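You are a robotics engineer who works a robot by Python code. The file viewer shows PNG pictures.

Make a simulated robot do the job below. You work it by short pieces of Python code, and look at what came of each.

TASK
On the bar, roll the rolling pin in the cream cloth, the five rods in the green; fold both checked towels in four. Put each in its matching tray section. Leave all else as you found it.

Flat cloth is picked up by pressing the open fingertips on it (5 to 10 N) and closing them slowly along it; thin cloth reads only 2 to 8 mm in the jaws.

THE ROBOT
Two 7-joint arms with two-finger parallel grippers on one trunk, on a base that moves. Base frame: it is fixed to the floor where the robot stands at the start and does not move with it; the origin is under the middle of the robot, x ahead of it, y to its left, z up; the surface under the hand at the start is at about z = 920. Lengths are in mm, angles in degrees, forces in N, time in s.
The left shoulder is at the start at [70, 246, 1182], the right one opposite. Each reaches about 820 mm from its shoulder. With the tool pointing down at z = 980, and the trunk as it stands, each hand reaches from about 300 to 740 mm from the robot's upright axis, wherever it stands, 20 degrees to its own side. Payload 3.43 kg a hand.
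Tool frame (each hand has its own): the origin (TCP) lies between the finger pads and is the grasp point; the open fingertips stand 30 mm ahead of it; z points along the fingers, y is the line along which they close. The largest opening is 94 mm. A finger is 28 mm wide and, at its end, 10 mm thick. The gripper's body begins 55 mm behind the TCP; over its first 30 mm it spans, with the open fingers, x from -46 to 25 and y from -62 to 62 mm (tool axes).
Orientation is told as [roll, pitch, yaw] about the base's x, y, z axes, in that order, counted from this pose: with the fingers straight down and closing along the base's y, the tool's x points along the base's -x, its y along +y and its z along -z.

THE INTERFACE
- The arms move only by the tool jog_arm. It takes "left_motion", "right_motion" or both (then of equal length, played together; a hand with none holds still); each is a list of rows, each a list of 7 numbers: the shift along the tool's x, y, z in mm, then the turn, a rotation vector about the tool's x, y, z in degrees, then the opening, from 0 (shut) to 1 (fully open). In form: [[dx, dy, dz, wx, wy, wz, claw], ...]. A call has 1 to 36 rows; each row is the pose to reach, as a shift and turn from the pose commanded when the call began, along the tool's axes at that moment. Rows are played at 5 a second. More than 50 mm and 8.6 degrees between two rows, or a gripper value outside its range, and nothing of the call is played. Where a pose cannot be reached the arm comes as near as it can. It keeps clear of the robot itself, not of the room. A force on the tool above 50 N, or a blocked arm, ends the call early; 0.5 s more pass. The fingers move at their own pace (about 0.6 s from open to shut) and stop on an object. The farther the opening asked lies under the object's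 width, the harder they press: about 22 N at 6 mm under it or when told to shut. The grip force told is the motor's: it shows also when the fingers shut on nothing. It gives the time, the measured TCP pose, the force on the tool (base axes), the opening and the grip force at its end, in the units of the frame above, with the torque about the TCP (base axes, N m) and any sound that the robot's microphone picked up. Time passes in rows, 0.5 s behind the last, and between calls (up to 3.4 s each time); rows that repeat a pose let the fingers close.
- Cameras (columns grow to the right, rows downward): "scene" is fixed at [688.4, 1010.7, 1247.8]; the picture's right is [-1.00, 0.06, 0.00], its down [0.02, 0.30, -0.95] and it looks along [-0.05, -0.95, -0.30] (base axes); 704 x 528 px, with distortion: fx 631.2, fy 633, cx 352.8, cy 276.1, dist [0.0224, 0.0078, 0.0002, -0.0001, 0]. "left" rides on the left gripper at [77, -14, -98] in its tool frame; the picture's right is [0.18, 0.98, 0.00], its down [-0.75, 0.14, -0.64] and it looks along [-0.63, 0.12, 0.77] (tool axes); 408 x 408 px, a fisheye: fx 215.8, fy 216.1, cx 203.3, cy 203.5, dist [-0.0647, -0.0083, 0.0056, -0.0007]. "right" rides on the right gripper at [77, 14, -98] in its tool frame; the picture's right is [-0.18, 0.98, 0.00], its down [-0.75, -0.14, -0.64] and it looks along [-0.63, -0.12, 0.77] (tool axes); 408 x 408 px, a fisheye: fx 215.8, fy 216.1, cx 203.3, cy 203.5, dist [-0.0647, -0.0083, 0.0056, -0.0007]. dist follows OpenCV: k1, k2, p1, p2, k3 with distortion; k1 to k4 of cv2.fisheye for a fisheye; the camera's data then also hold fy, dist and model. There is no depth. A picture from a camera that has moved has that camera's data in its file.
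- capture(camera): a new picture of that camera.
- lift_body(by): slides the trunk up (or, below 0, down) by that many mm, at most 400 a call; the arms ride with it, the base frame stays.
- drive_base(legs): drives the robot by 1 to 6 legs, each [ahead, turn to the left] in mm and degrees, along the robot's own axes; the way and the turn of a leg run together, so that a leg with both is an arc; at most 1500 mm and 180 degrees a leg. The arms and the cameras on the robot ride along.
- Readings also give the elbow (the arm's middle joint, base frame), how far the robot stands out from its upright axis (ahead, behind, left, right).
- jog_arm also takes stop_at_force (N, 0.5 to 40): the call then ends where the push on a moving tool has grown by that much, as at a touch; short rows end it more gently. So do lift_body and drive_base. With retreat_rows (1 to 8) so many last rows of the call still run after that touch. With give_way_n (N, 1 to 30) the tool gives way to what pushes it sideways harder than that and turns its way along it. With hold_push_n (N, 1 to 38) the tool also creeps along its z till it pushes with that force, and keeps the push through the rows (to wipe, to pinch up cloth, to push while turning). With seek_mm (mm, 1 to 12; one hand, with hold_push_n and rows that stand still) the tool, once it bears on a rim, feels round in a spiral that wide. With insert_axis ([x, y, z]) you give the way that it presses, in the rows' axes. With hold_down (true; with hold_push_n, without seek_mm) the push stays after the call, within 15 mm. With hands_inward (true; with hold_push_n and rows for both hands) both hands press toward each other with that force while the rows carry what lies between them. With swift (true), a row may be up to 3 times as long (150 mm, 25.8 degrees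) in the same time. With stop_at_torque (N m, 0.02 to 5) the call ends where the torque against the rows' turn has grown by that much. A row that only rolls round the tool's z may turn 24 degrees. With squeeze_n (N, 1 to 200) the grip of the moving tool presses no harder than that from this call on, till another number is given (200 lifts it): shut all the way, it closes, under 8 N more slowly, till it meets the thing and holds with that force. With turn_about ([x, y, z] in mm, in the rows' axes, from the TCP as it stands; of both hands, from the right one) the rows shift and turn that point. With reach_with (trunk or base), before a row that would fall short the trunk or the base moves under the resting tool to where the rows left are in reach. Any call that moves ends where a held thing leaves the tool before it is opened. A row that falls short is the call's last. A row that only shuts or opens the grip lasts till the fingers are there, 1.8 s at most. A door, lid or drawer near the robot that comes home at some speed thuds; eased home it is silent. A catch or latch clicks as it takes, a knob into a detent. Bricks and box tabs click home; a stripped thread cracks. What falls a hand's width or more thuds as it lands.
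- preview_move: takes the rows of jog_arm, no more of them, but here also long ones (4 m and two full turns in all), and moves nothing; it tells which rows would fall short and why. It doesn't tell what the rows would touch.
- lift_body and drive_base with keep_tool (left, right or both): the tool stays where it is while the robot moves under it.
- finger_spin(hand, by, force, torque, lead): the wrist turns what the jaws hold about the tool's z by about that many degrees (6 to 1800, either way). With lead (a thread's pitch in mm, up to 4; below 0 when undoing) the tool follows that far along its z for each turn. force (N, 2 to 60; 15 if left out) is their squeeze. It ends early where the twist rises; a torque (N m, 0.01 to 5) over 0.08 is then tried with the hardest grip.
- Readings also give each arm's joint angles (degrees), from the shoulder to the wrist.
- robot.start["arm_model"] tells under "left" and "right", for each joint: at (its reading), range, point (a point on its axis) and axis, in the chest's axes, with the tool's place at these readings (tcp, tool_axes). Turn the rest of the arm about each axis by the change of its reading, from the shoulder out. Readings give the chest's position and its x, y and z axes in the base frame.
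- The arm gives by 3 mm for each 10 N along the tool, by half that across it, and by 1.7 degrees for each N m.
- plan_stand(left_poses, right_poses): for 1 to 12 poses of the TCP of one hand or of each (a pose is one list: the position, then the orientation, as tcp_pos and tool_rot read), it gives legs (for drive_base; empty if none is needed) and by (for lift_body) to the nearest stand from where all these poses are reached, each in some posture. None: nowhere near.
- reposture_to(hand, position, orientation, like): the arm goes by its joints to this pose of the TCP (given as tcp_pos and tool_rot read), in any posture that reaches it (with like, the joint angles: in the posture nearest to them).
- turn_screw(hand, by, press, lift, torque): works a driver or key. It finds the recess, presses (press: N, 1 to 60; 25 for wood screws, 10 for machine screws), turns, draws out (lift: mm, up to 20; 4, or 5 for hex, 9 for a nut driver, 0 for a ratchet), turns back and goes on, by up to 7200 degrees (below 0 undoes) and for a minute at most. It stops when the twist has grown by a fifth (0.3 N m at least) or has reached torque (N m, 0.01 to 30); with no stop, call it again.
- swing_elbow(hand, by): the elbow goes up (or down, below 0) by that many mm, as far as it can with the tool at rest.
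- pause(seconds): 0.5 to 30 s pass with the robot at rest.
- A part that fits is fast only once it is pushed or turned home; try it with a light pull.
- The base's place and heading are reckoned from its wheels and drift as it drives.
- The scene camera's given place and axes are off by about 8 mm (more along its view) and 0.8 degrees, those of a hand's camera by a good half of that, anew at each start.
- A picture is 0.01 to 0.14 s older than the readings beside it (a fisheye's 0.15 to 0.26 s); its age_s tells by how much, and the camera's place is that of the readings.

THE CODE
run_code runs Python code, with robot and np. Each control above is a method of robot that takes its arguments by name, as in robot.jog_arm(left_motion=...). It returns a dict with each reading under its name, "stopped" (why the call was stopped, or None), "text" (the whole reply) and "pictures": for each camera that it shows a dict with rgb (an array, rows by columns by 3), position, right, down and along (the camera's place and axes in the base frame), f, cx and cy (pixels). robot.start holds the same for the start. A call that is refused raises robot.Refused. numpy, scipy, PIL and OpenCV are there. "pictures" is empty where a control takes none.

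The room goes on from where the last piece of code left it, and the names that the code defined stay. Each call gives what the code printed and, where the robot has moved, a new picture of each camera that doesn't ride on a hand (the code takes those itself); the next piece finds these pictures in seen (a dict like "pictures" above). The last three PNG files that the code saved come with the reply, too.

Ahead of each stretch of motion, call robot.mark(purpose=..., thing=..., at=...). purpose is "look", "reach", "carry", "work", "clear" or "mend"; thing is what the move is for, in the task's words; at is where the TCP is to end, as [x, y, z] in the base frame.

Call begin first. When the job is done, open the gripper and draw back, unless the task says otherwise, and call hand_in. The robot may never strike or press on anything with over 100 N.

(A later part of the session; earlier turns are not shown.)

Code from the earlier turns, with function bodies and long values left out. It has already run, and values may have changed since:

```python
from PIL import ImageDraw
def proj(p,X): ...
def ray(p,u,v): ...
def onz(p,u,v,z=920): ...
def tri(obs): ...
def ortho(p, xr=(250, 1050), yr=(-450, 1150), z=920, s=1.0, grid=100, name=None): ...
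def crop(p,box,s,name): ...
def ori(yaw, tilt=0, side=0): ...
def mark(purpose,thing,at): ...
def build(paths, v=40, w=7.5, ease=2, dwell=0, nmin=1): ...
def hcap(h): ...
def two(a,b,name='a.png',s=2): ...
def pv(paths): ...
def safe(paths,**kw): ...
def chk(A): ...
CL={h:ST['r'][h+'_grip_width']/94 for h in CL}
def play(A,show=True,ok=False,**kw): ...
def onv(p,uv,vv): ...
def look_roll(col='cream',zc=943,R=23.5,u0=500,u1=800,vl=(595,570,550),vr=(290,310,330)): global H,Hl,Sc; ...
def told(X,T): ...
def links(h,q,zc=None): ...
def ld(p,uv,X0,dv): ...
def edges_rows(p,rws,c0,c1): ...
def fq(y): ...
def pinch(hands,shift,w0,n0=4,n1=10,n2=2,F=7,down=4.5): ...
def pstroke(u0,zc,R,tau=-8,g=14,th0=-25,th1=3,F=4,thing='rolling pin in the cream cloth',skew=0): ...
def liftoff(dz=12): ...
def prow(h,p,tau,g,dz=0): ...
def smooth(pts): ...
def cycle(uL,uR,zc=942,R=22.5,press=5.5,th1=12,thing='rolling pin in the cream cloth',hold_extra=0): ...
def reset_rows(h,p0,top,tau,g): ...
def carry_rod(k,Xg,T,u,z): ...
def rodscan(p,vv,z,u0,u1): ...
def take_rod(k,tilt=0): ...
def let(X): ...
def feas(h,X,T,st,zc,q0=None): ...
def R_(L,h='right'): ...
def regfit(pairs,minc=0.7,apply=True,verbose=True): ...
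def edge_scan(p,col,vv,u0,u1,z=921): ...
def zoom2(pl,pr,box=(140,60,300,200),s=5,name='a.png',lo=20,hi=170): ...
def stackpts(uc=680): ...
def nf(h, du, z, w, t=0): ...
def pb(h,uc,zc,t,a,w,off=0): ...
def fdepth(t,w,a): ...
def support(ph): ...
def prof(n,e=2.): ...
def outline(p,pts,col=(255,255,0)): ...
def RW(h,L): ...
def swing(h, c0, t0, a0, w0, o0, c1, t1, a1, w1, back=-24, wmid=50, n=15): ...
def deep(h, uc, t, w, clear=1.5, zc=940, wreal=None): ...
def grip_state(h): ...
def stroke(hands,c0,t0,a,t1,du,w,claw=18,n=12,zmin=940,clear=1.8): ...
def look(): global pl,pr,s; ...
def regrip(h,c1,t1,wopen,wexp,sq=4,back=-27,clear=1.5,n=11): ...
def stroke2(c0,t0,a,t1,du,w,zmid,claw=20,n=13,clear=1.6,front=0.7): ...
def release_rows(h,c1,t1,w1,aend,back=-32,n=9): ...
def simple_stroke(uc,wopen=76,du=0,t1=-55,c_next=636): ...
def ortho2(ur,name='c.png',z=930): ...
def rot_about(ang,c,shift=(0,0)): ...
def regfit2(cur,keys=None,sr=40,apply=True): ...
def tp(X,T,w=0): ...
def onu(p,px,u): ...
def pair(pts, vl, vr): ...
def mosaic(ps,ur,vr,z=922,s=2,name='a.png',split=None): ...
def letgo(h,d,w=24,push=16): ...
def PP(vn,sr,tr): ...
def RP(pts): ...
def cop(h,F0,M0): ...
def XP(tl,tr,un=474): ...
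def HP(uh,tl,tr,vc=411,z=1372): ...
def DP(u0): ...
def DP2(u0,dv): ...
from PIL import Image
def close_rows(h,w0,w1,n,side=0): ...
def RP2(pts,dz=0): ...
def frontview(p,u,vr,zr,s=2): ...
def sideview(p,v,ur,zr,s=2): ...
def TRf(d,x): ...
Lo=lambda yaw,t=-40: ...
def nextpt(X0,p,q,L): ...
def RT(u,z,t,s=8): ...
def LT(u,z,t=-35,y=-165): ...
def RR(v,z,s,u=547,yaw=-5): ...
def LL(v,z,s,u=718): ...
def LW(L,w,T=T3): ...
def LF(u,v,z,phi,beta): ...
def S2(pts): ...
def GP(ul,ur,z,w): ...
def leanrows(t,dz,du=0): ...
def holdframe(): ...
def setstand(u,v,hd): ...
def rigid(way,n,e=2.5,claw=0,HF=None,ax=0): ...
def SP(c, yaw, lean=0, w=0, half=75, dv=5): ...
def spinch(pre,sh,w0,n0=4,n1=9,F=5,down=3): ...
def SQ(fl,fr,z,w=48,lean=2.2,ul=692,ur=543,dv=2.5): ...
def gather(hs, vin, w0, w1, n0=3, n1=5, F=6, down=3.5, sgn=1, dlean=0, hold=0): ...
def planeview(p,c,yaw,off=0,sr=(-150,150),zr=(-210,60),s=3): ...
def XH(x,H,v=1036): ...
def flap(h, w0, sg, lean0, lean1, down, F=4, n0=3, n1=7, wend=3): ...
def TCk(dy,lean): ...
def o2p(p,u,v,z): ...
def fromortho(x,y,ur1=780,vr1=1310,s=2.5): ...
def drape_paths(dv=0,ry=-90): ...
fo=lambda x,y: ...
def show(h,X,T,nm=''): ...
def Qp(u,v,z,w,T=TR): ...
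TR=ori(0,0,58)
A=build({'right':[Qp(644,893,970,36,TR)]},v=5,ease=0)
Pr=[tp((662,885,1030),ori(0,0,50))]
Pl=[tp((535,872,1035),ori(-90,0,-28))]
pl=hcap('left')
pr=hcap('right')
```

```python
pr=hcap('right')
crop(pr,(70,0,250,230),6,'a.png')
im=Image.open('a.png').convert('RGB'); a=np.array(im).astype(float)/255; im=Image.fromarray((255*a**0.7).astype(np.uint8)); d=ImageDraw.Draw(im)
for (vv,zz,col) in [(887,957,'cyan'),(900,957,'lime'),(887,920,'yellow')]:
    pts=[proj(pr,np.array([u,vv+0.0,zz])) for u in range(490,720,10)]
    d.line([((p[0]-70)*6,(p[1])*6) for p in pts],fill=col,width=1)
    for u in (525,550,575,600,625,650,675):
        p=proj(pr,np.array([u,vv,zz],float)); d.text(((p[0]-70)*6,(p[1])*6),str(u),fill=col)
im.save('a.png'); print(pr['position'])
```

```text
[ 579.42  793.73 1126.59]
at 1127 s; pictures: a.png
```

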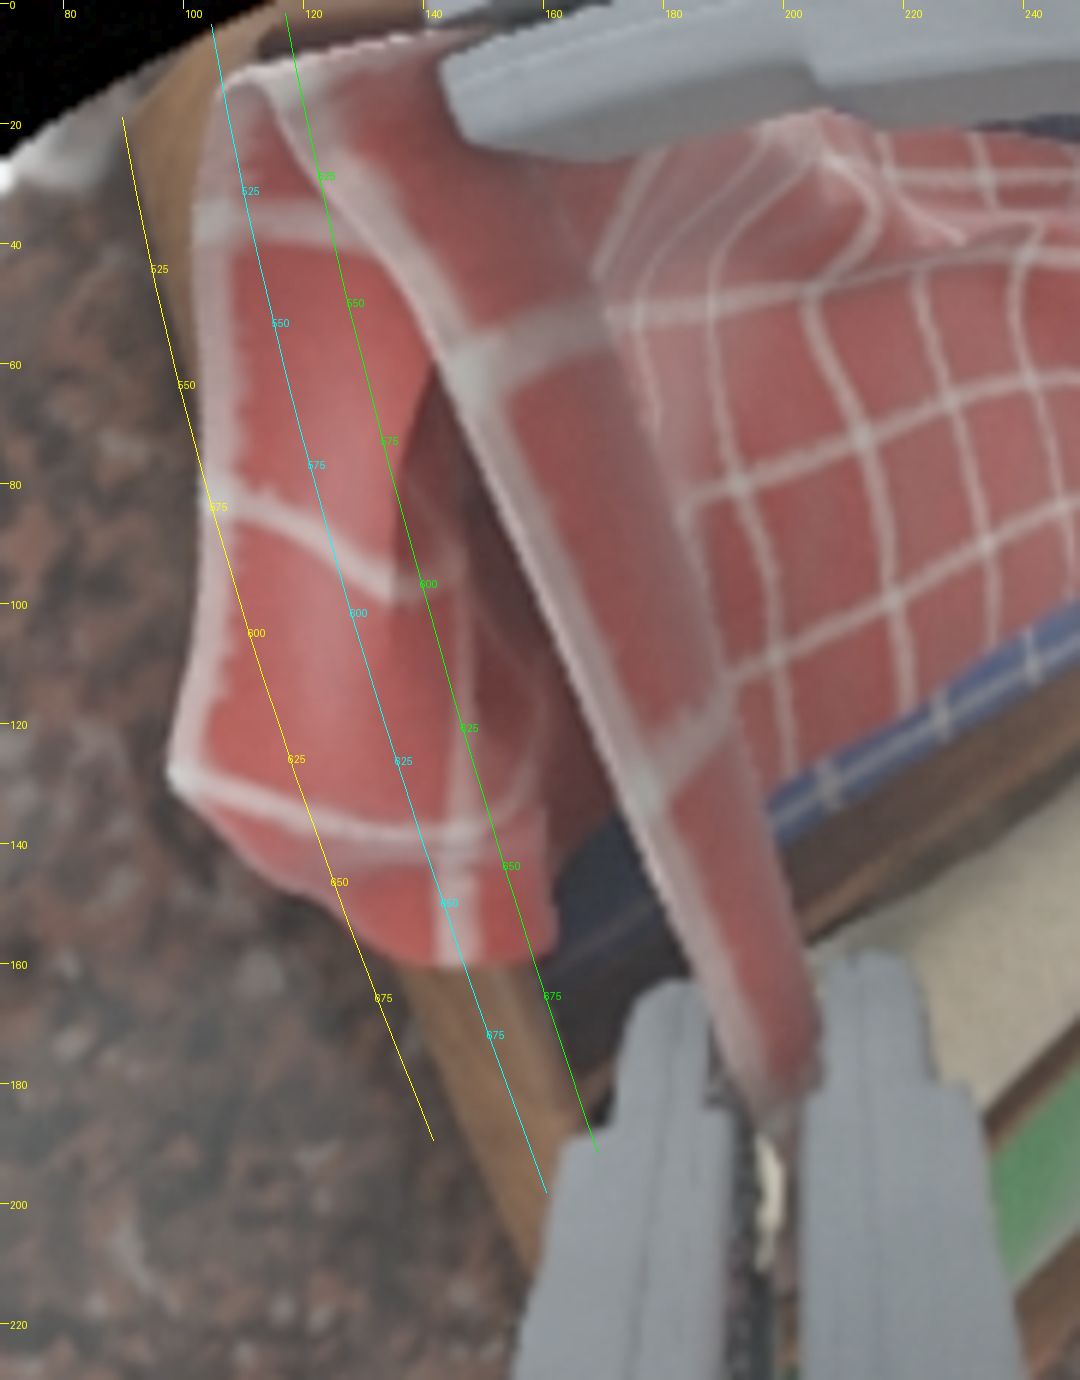

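```python
TR=ori(0,0,58)
Pr=[Qp(647,872,1000,0,ori(0,0,54)),Qp(646,866,980,0,TR)]
Pl=[tp((535,862,1018),ori(-90,0,-28)),tp((535,852,1000),ori(-90,0,-28))]
mark('mend','red checked towel',Pr[-1][0])
r=safe({'right':Pr,'left':Pl},v=11,ease=1,show=False); assert r
Pr=[Qp(646,866,978,24,TR),Qp(644,828,980,34,TR),Qp(628,818,950,40,TR)]
r=safe({'right':Pr},v=[3,12,12],ease=1); assert r
pl=hcap('left'); pr=hcap('right'); two(pl,pr,'a.png'); crop(pr,(110,0,290,200),6,'b.png')
```

```text
['stops so far: 4, the hardest at 62 N']
t 1130.8 stopped: None stand [192.6 866.9   8.1] chest z 1230.8
  left [ 535.1  866.1 1026.5] z [ 0.   -0.47 -0.88] y [ 1. -0.  0.] w 2.6 gf 6.4 F [0.8, 0.2, 0.3] q [115  24  62 122 -61 -42  -1]
  right [627.8 803.3 982.6] z [ 0.    0.85 -0.53] y [0.01 0.53 0.85] w 38.4 gf 0.1 F [-1.1, 0.1, 0.8] q [100  68  52 120 -23 -30  13]
   ['stops so far: 4, the hardest at 62 N']
at 1131 s; pictures: scene, a.png, b.png
```

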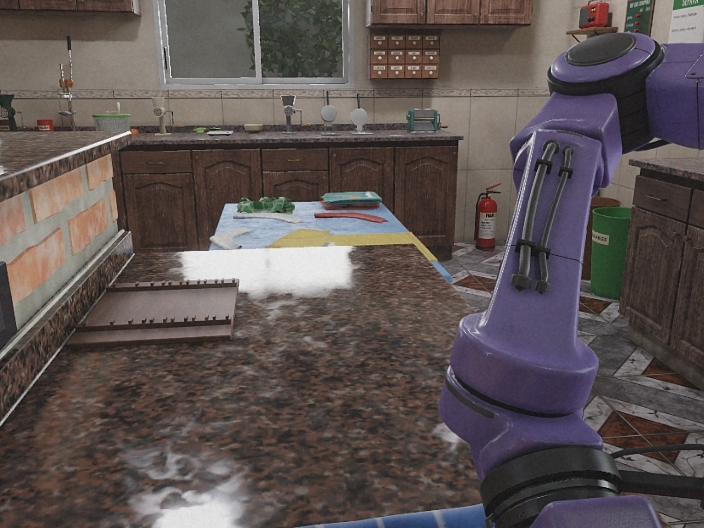

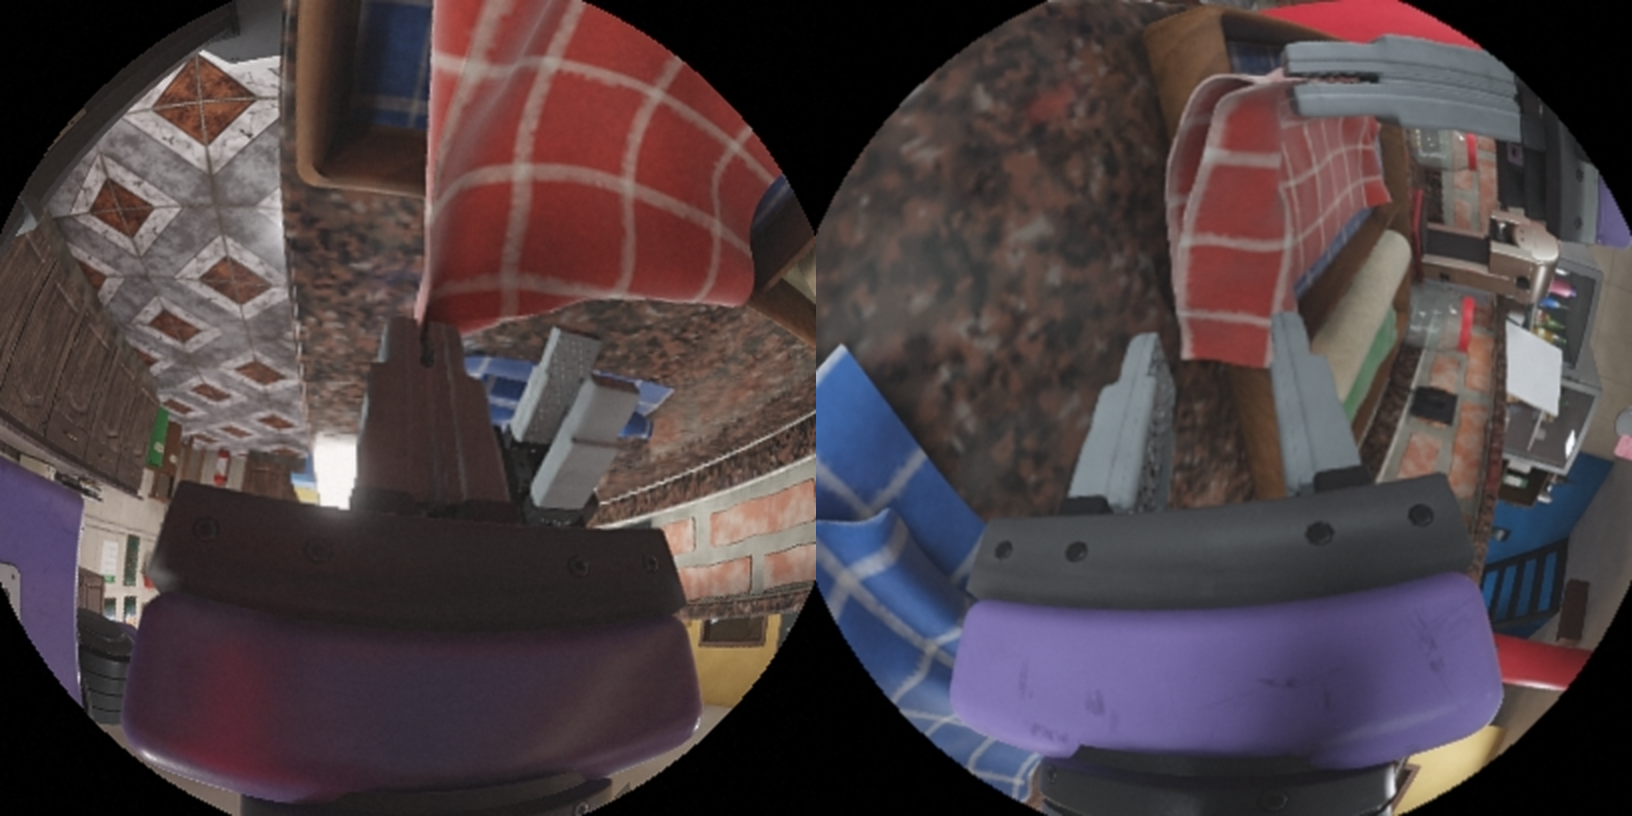

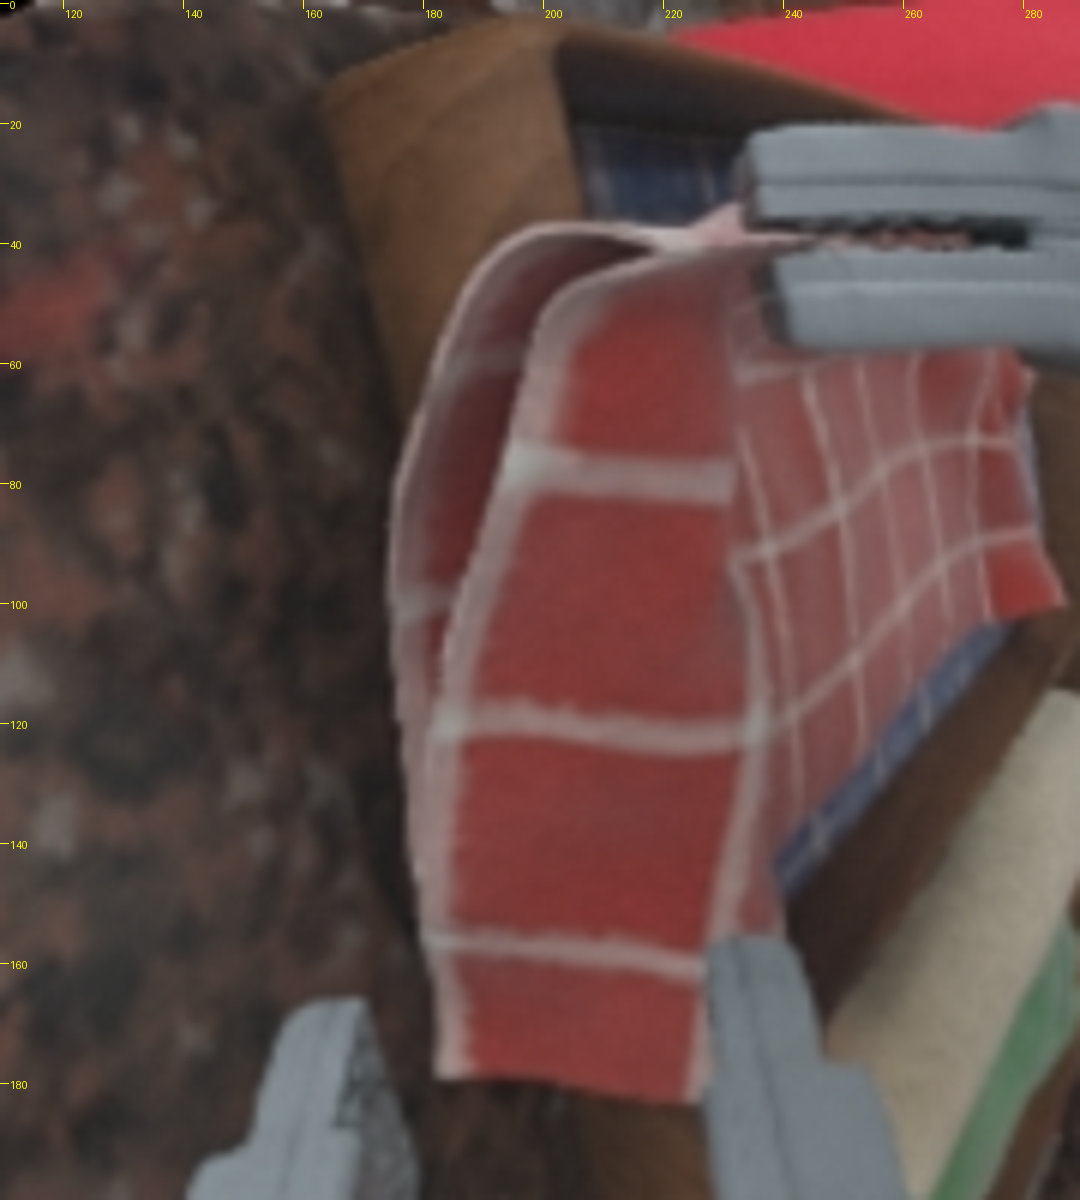

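```python
pl=hcap('left'); pr=hcap('right')
top={}
for nm,a,b in [('5',(255,143),(231,80)),('6',(312,144),(236,121)),('7',(354,143),(228,161))]:
    Pp,res=tri([(pl,*a),(pr,*b)]); top[nm]=Pp; print(nm,np.round(Pp,1),res)
o=pr['position']
for nm,px in [('5',(197,77)),('6',(184,120)),('7',(183,156))]:
    d=ray(pr,*px); w=top[nm]-o; b=d@w; 
    for L in (42,):
        disc=b*b-(w@w-L*L)
        print(nm,L,[np.round(o+(b+s*np.sqrt(max(disc,0)))*d,0) for s in(-1,1)],round(disc))
for px in [(176,100),(178,130),(183,179)]: print(px,[np.round(onz(pr,*px,z)) for z in (930,940,950,960)])
for u0 in (580,590,600):
    print(u0,pv({'right':[Qp(u0+10,835,935,44,TR),Qp(u0,882,931,44,TR)]}))
```

```text
5 [566.5 872.3 978.1] [array([0.5, 0.3]), array([-0.3, -0.4])]
6 [607.7 884.7 972.7] [array([-2.1, -2. ]), array([1.9, 1.9])]
7 [656.6 892.7 956.4] [array([-3.2, -4.1]), array([3.6, 2.9])]
5 42 [array([557., 831., 977.]), array([564., 887., 939.])] 1152
6 42 [array([596., 859., 937.]), array([596., 859., 937.])] -314
7 42 [array([639., 868., 917.]), array([639., 868., 917.])] -713
(176, 100) [array([579., 863., 930.]), array([576., 851., 940.]), array([573., 840., 950.]), array([570., 828., 960.])]
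(178, 130) [array([605., 856., 930.]), array([600., 845., 940.]), array([595., 834., 950.]), array([590., 823., 960.])]
(183, 179) [array([649., 846., 930.]), array([641., 836., 940.]), array([632., 826., 950.]), array([623., 816., 960.])]
580 every row is in reach
590 every row is in reach
600 every row is in reach
at 1131 s; pictures: scene
```

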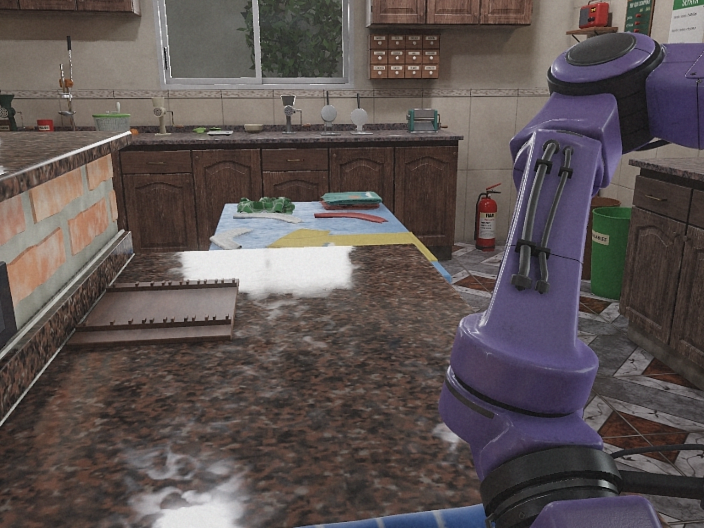

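```python
Pr=[Qp(596,815,942,46,TR),Qp(582,835,933,46,TR),Qp(582,880,932,46,TR)]
Pl=[tp((535,856,1018),ori(-90,0,-28)),tp((535,860,1030),ori(-90,0,-28)),tp((535,860,1030),ori(-90,0,-28))]
mark('reach','red checked towel',Pr[-1][0])
A=build({'right':Pr[:2],'left':Pl[:2]},v=10,ease=1)
if chk(A):
    r=play(A,show=False)
    pr=hcap('right'); crop(pr,(110,0,290,260),5,'c.png')
    r=safe({'right':Pr[2:]},v=9,ease=1)
pl=hcap('left'); pr=hcap('right'); two(pl,pr,'a.png'); crop(pr,(110,60,290,300),5,'b.png')
```

```text
['stops so far: 4, the hardest at 62 N']
t 1134.3 stopped: None stand [192.6 866.9   8.1] chest z 1230.8
  left [ 535.   873.9 1056.3] z [ 0.   -0.47 -0.88] y [ 1. -0.  0.] w 2.6 gf 6.1 F [1.4, 0.0, -1.0] q [118  27  64 124 -55 -46  -3]
  right [582.7 866.7 967.1] z [ 0.01  0.85 -0.53] y [-0.    0.53  0.85] w 45.6 gf 0.0 F [-1.1, -0.6, 0.2] q [ 99  58  49 126 -31 -11  14]
   ['stops so far: 4, the hardest at 62 N']
at 1134 s; pictures: scene, c.png, a.png, b.png
```

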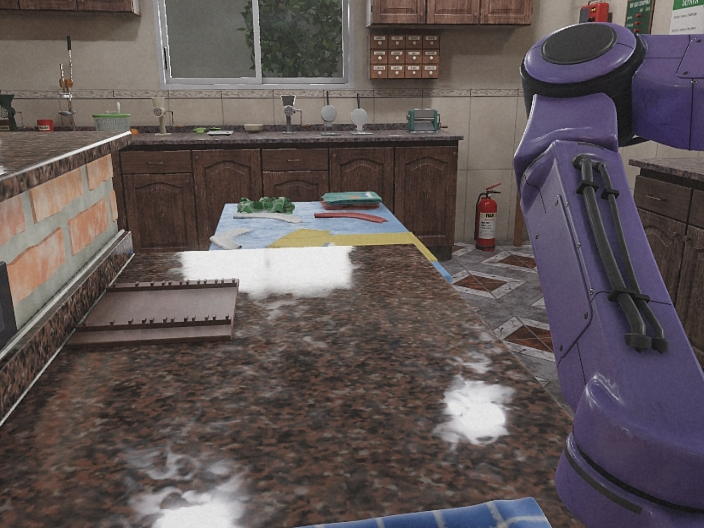

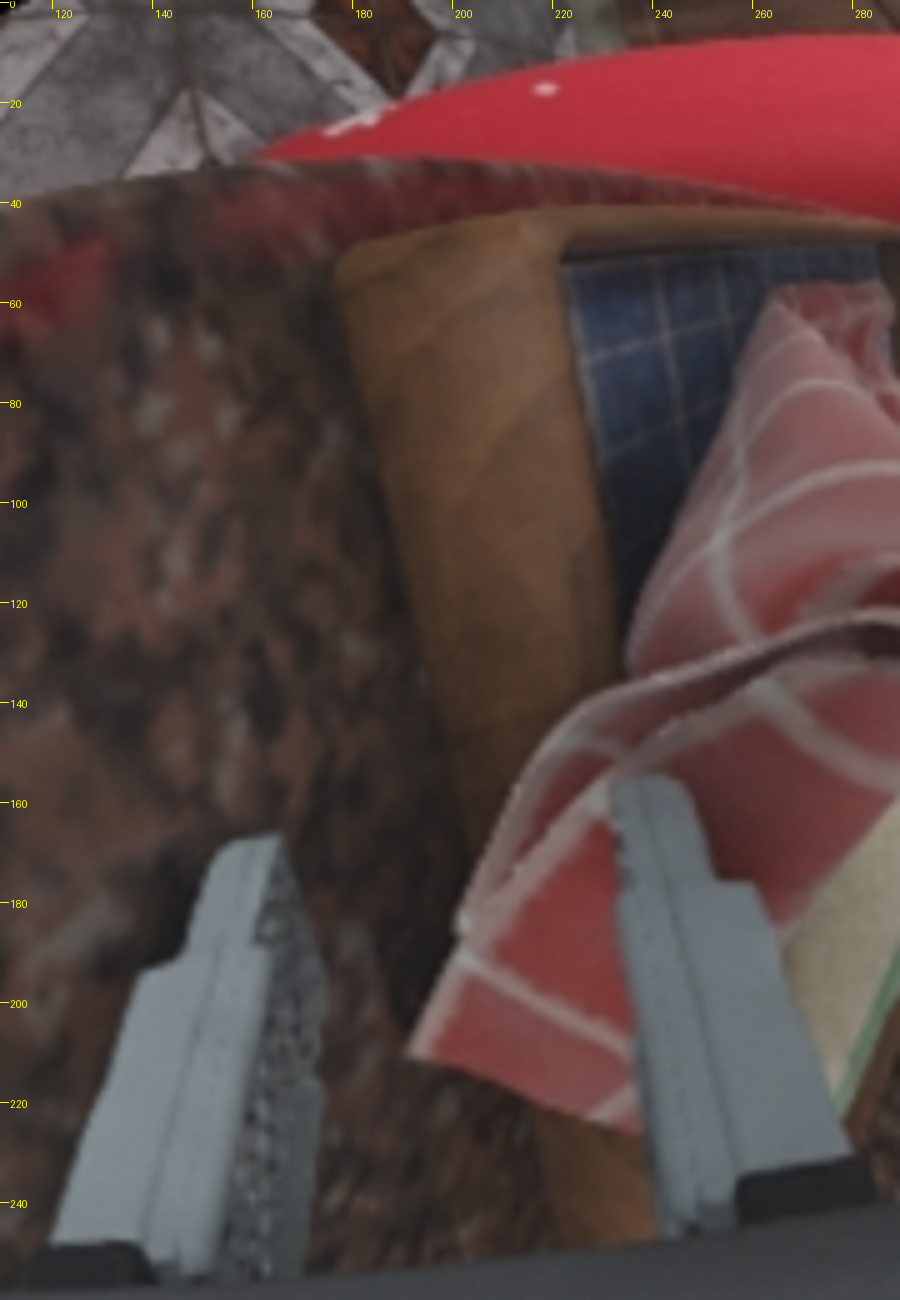

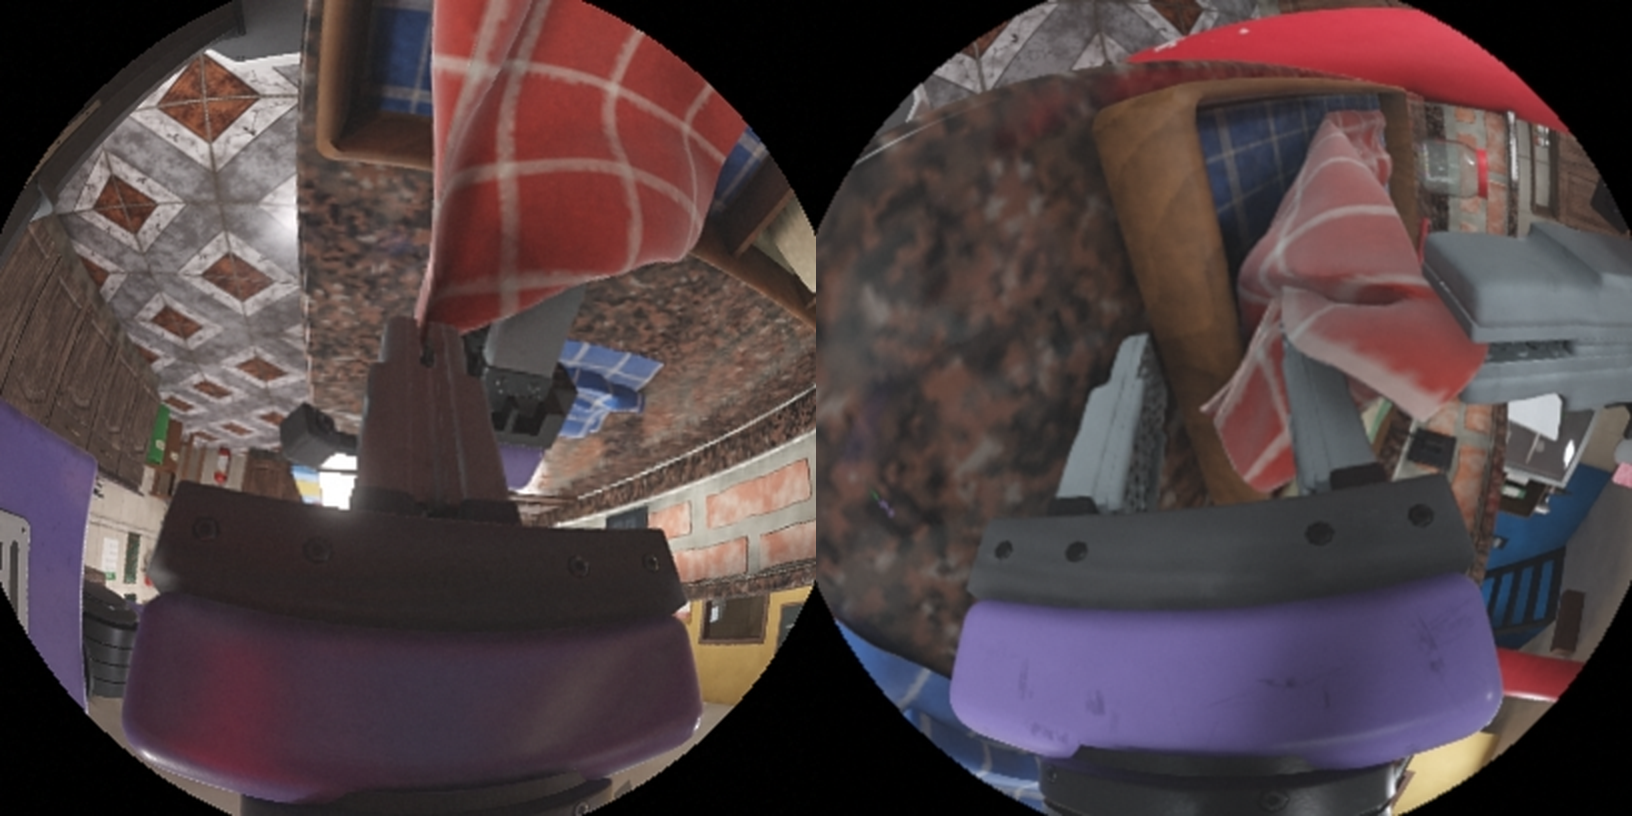

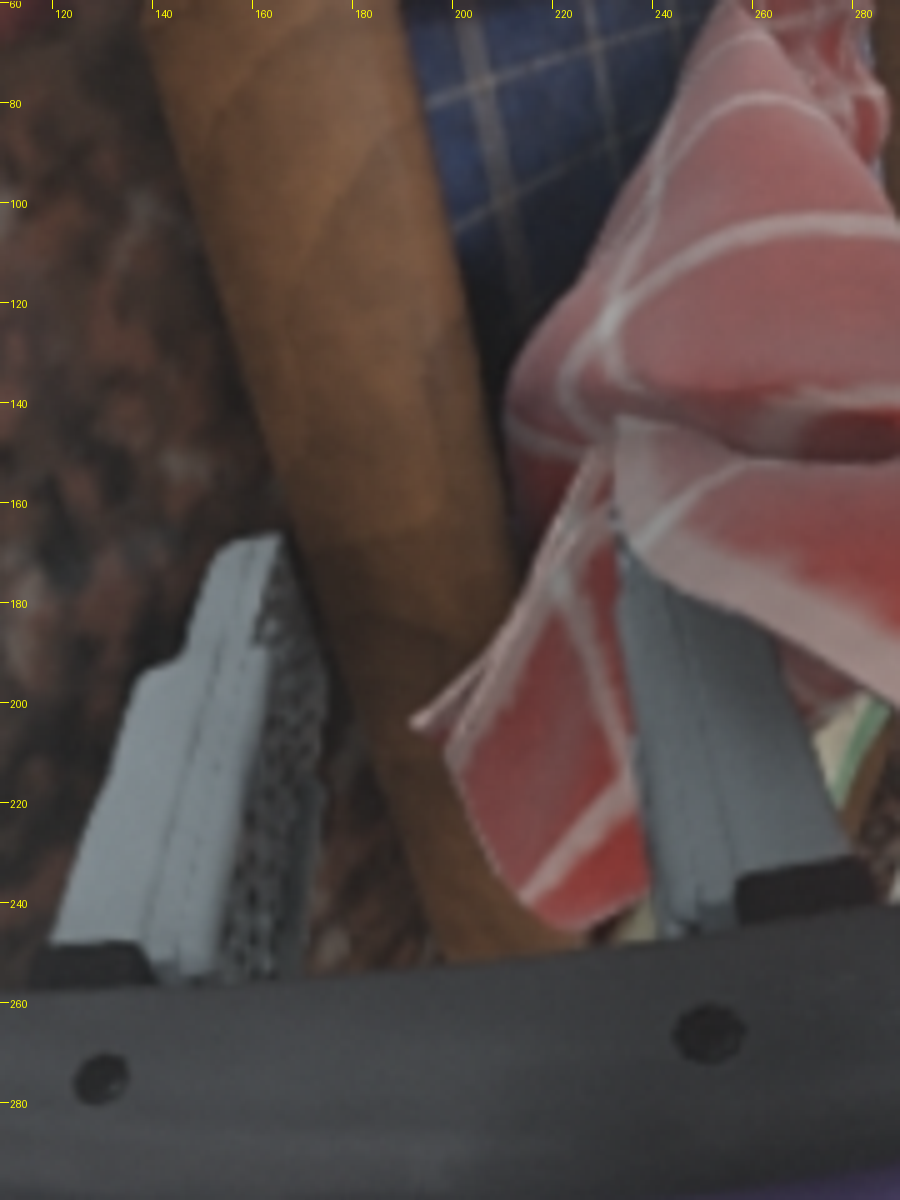

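```python
Pr=[Qp(584,838,934,46,TR),Qp(618,828,936,46,TR)]
mark('mend','red checked towel',Pr[-1][0])
r=safe({'right':Pr},v=13,ease=1,dwell=1)
pr_c=pr
pl=hcap('left'); pr=hcap('right'); two(pl,pr,'a.png'); crop(pr,(130,40,310,240),6,'b.png')
```

```text
t 1136.2 stopped: None stand [192.6 866.9   8.1] chest z 1231.7
  left [ 535.1  873.9 1056.3] z [ 0.   -0.47 -0.88] y [ 1. -0.  0.] w 2.6 gf 6.9 F [0.8, -0.5, -0.1] q [118  27  64 124 -55 -46  -3]
  right [618.4 814.7 972.3] z [-0.01  0.85 -0.53] y [0.   0.53 0.85] w 45.6 gf 0.1 F [-1.8, 0.4, 0.6] q [ 97  67  54 120 -25 -27  12]
   ['stops so far: 4, the hardest at 62 N']
at 1136 s; pictures: scene, a.png, b.png
```

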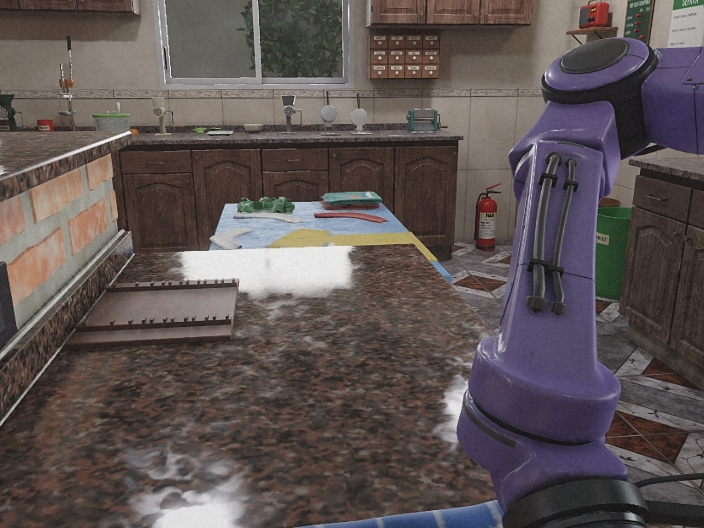

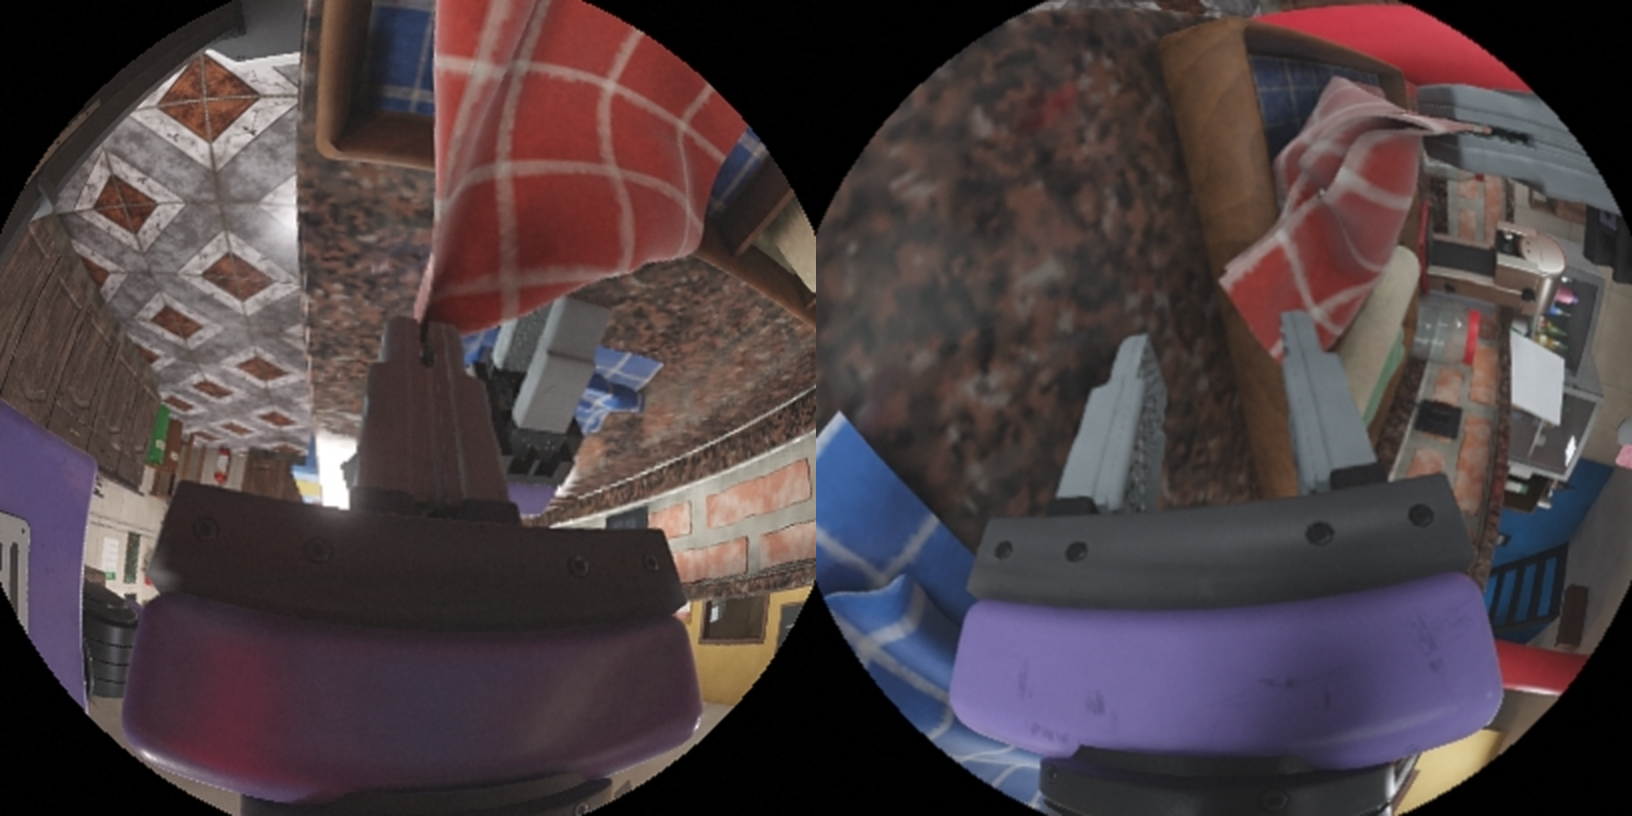

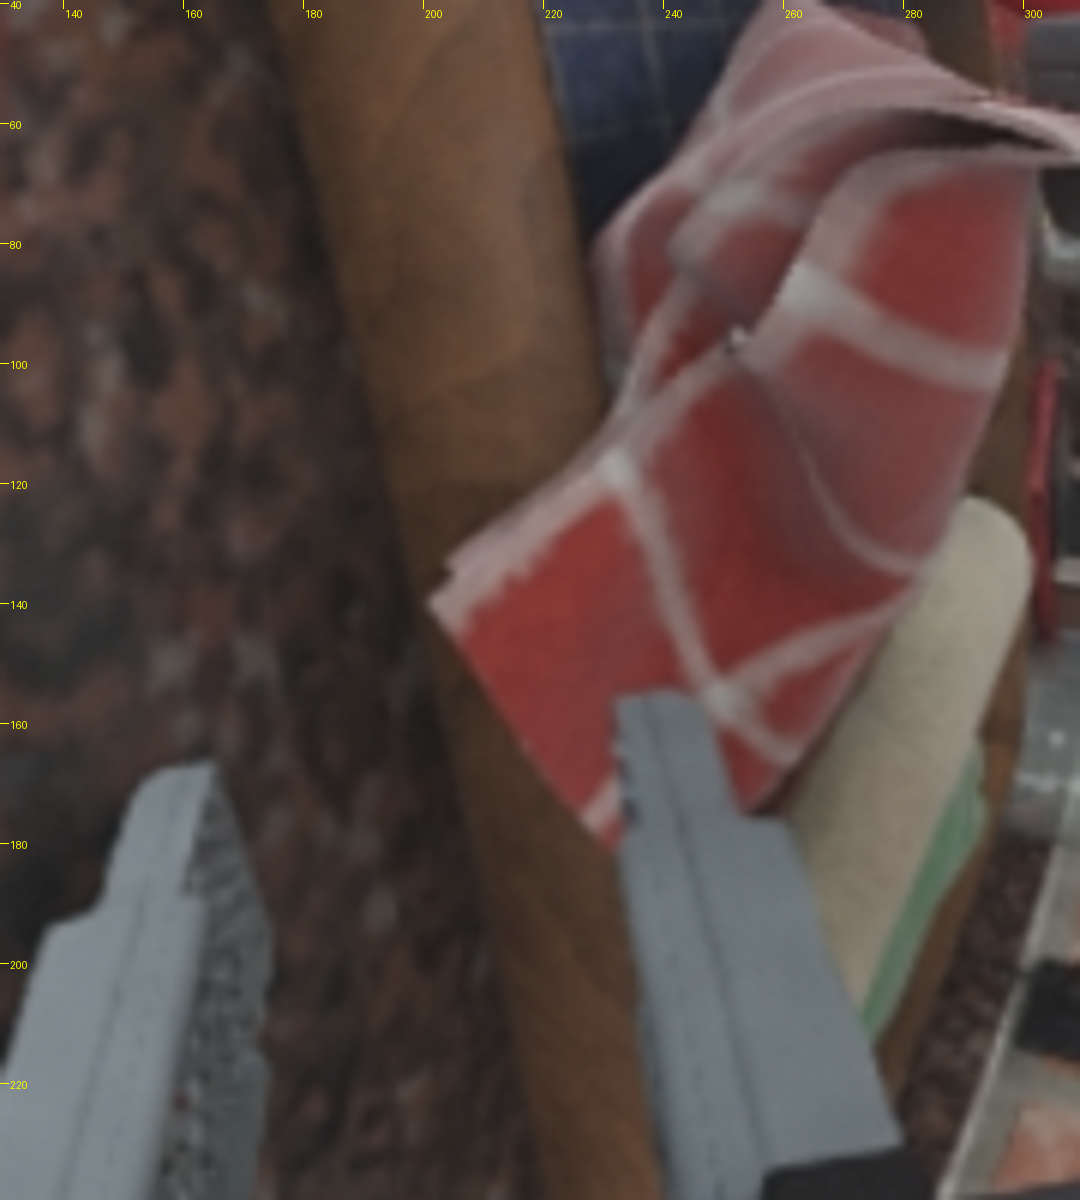

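```python
pr=hcap('right')
for nm,a,b in [('botc',(193,204),(205,134)),('topc',(199.5,210),(202,140)),('hem7',(221,175),(232,117)),('edge1',(215,238),(228,177)),('x71',(235,216),(250,156))]:
    Pp,res=tri([(pr_c,*a),(pr,*b)]); print(nm,np.round(Pp,1),res)
```

```text
botc [605.3 882.9 939.2] [array([-4.1, -0.6]), array([3.7, 0.6])]
topc [609.9 881.  940.9] [array([-9. , -0.3]), array([8.1, 0.3])]
hem7 [601.3 920.7 946.6] [array([-1.8, -0.3]), array([1.6, 0.3])]
edge1 [656.9 895.  946.4] [array([-1.2, -0.3]), array([1.2, 0.2])]
x71 [639.7 913.9 962.3] [array([0.8, 0.2]), array([-0.8, -0.2])]
at 1136 s; pictures: none, as the robot has not moved
```

```python
o=pr['position']; print(o)
for nm,px in [('topc',(202,140)),('hem7',(232,117)),('edge1',(228,177)),('x71',(250,156)),('hem5',(262,86)),('kink',(252,98))]:
    d=ray(pr,*px); print(nm,[np.round(o+(vv-o[1])/d[1]*d).astype(int).tolist() for vv in (850,860,870,880,890)])
ortho(pl,(500,720),(800,980),z=965,s=4,grid=25,name='a.png')
```

```text
[ 537.33  736.05 1038.29]
topc [[595, 850, 955], [600, 860, 948], [605, 870, 940], [610, 880, 933], [615, 890, 926]]
hem7 [[577, 850, 981], [580, 860, 976], [584, 870, 971], [587, 880, 966], [590, 890, 960]]
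edge1 [[623, 850, 971], [631, 860, 966], [638, 870, 960], [646, 880, 954], [653, 890, 948]]
x71 [[603, 850, 990], [609, 860, 986], [615, 870, 982], [620, 880, 977], [626, 890, 973]]
hem5 [[556, 850, 1002], [558, 860, 999], [560, 870, 996], [561, 880, 992], [563, 890, 989]]
kink [[564, 850, 995], [566, 860, 991], [569, 870, 988], [571, 880, 984], [573, 890, 980]]
at 1136 s; pictures: a.png
```

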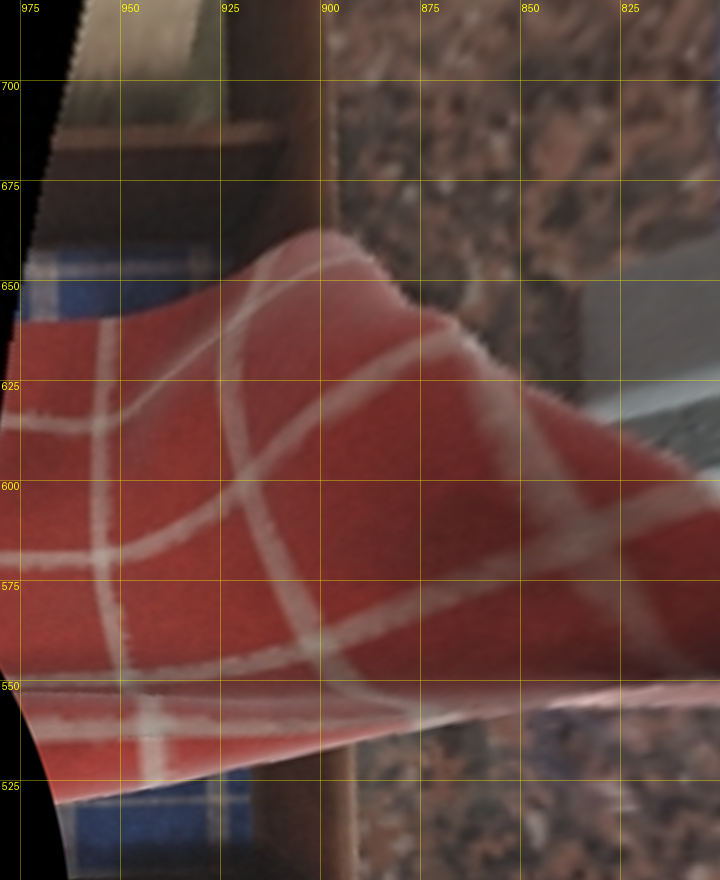

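```python
Pr=[Qp(640,772,945,46,TR)]
Pl=[tp((532,815,1035),ori(-90,0,-28))]
mark('work','red checked towel',Pl[-1][0])
r=safe({'right':Pr,'left':Pl},v=10,ease=2,dwell=1)
pl=hcap('left'); pr=hcap('right'); two(pl,pr,'a.png'); crop(pr,(130,20,310,220),6,'b.png')
```

```text
t 1138.4 stopped: None stand [192.6 866.9   8.1] chest z 1232.2
  left [ 531.3  829.1 1061.8] z [ 0.   -0.47 -0.88] y [ 1. -0.  0.] w 2.6 gf 6.4 F [1.3, 0.1, -0.9] q [118  19  67 119 -56 -45   2]
  right [639.2 758.4 979.8] z [ 0.01  0.85 -0.53] y [-0.    0.53  0.85] w 45.6 gf 0.1 F [-1.3, 0.2, 0.2] q [ 99  74  53 117 -22 -38  12]
   ['stops so far: 4, the hardest at 62 N']
at 1138 s; pictures: scene, a.png, b.png
```

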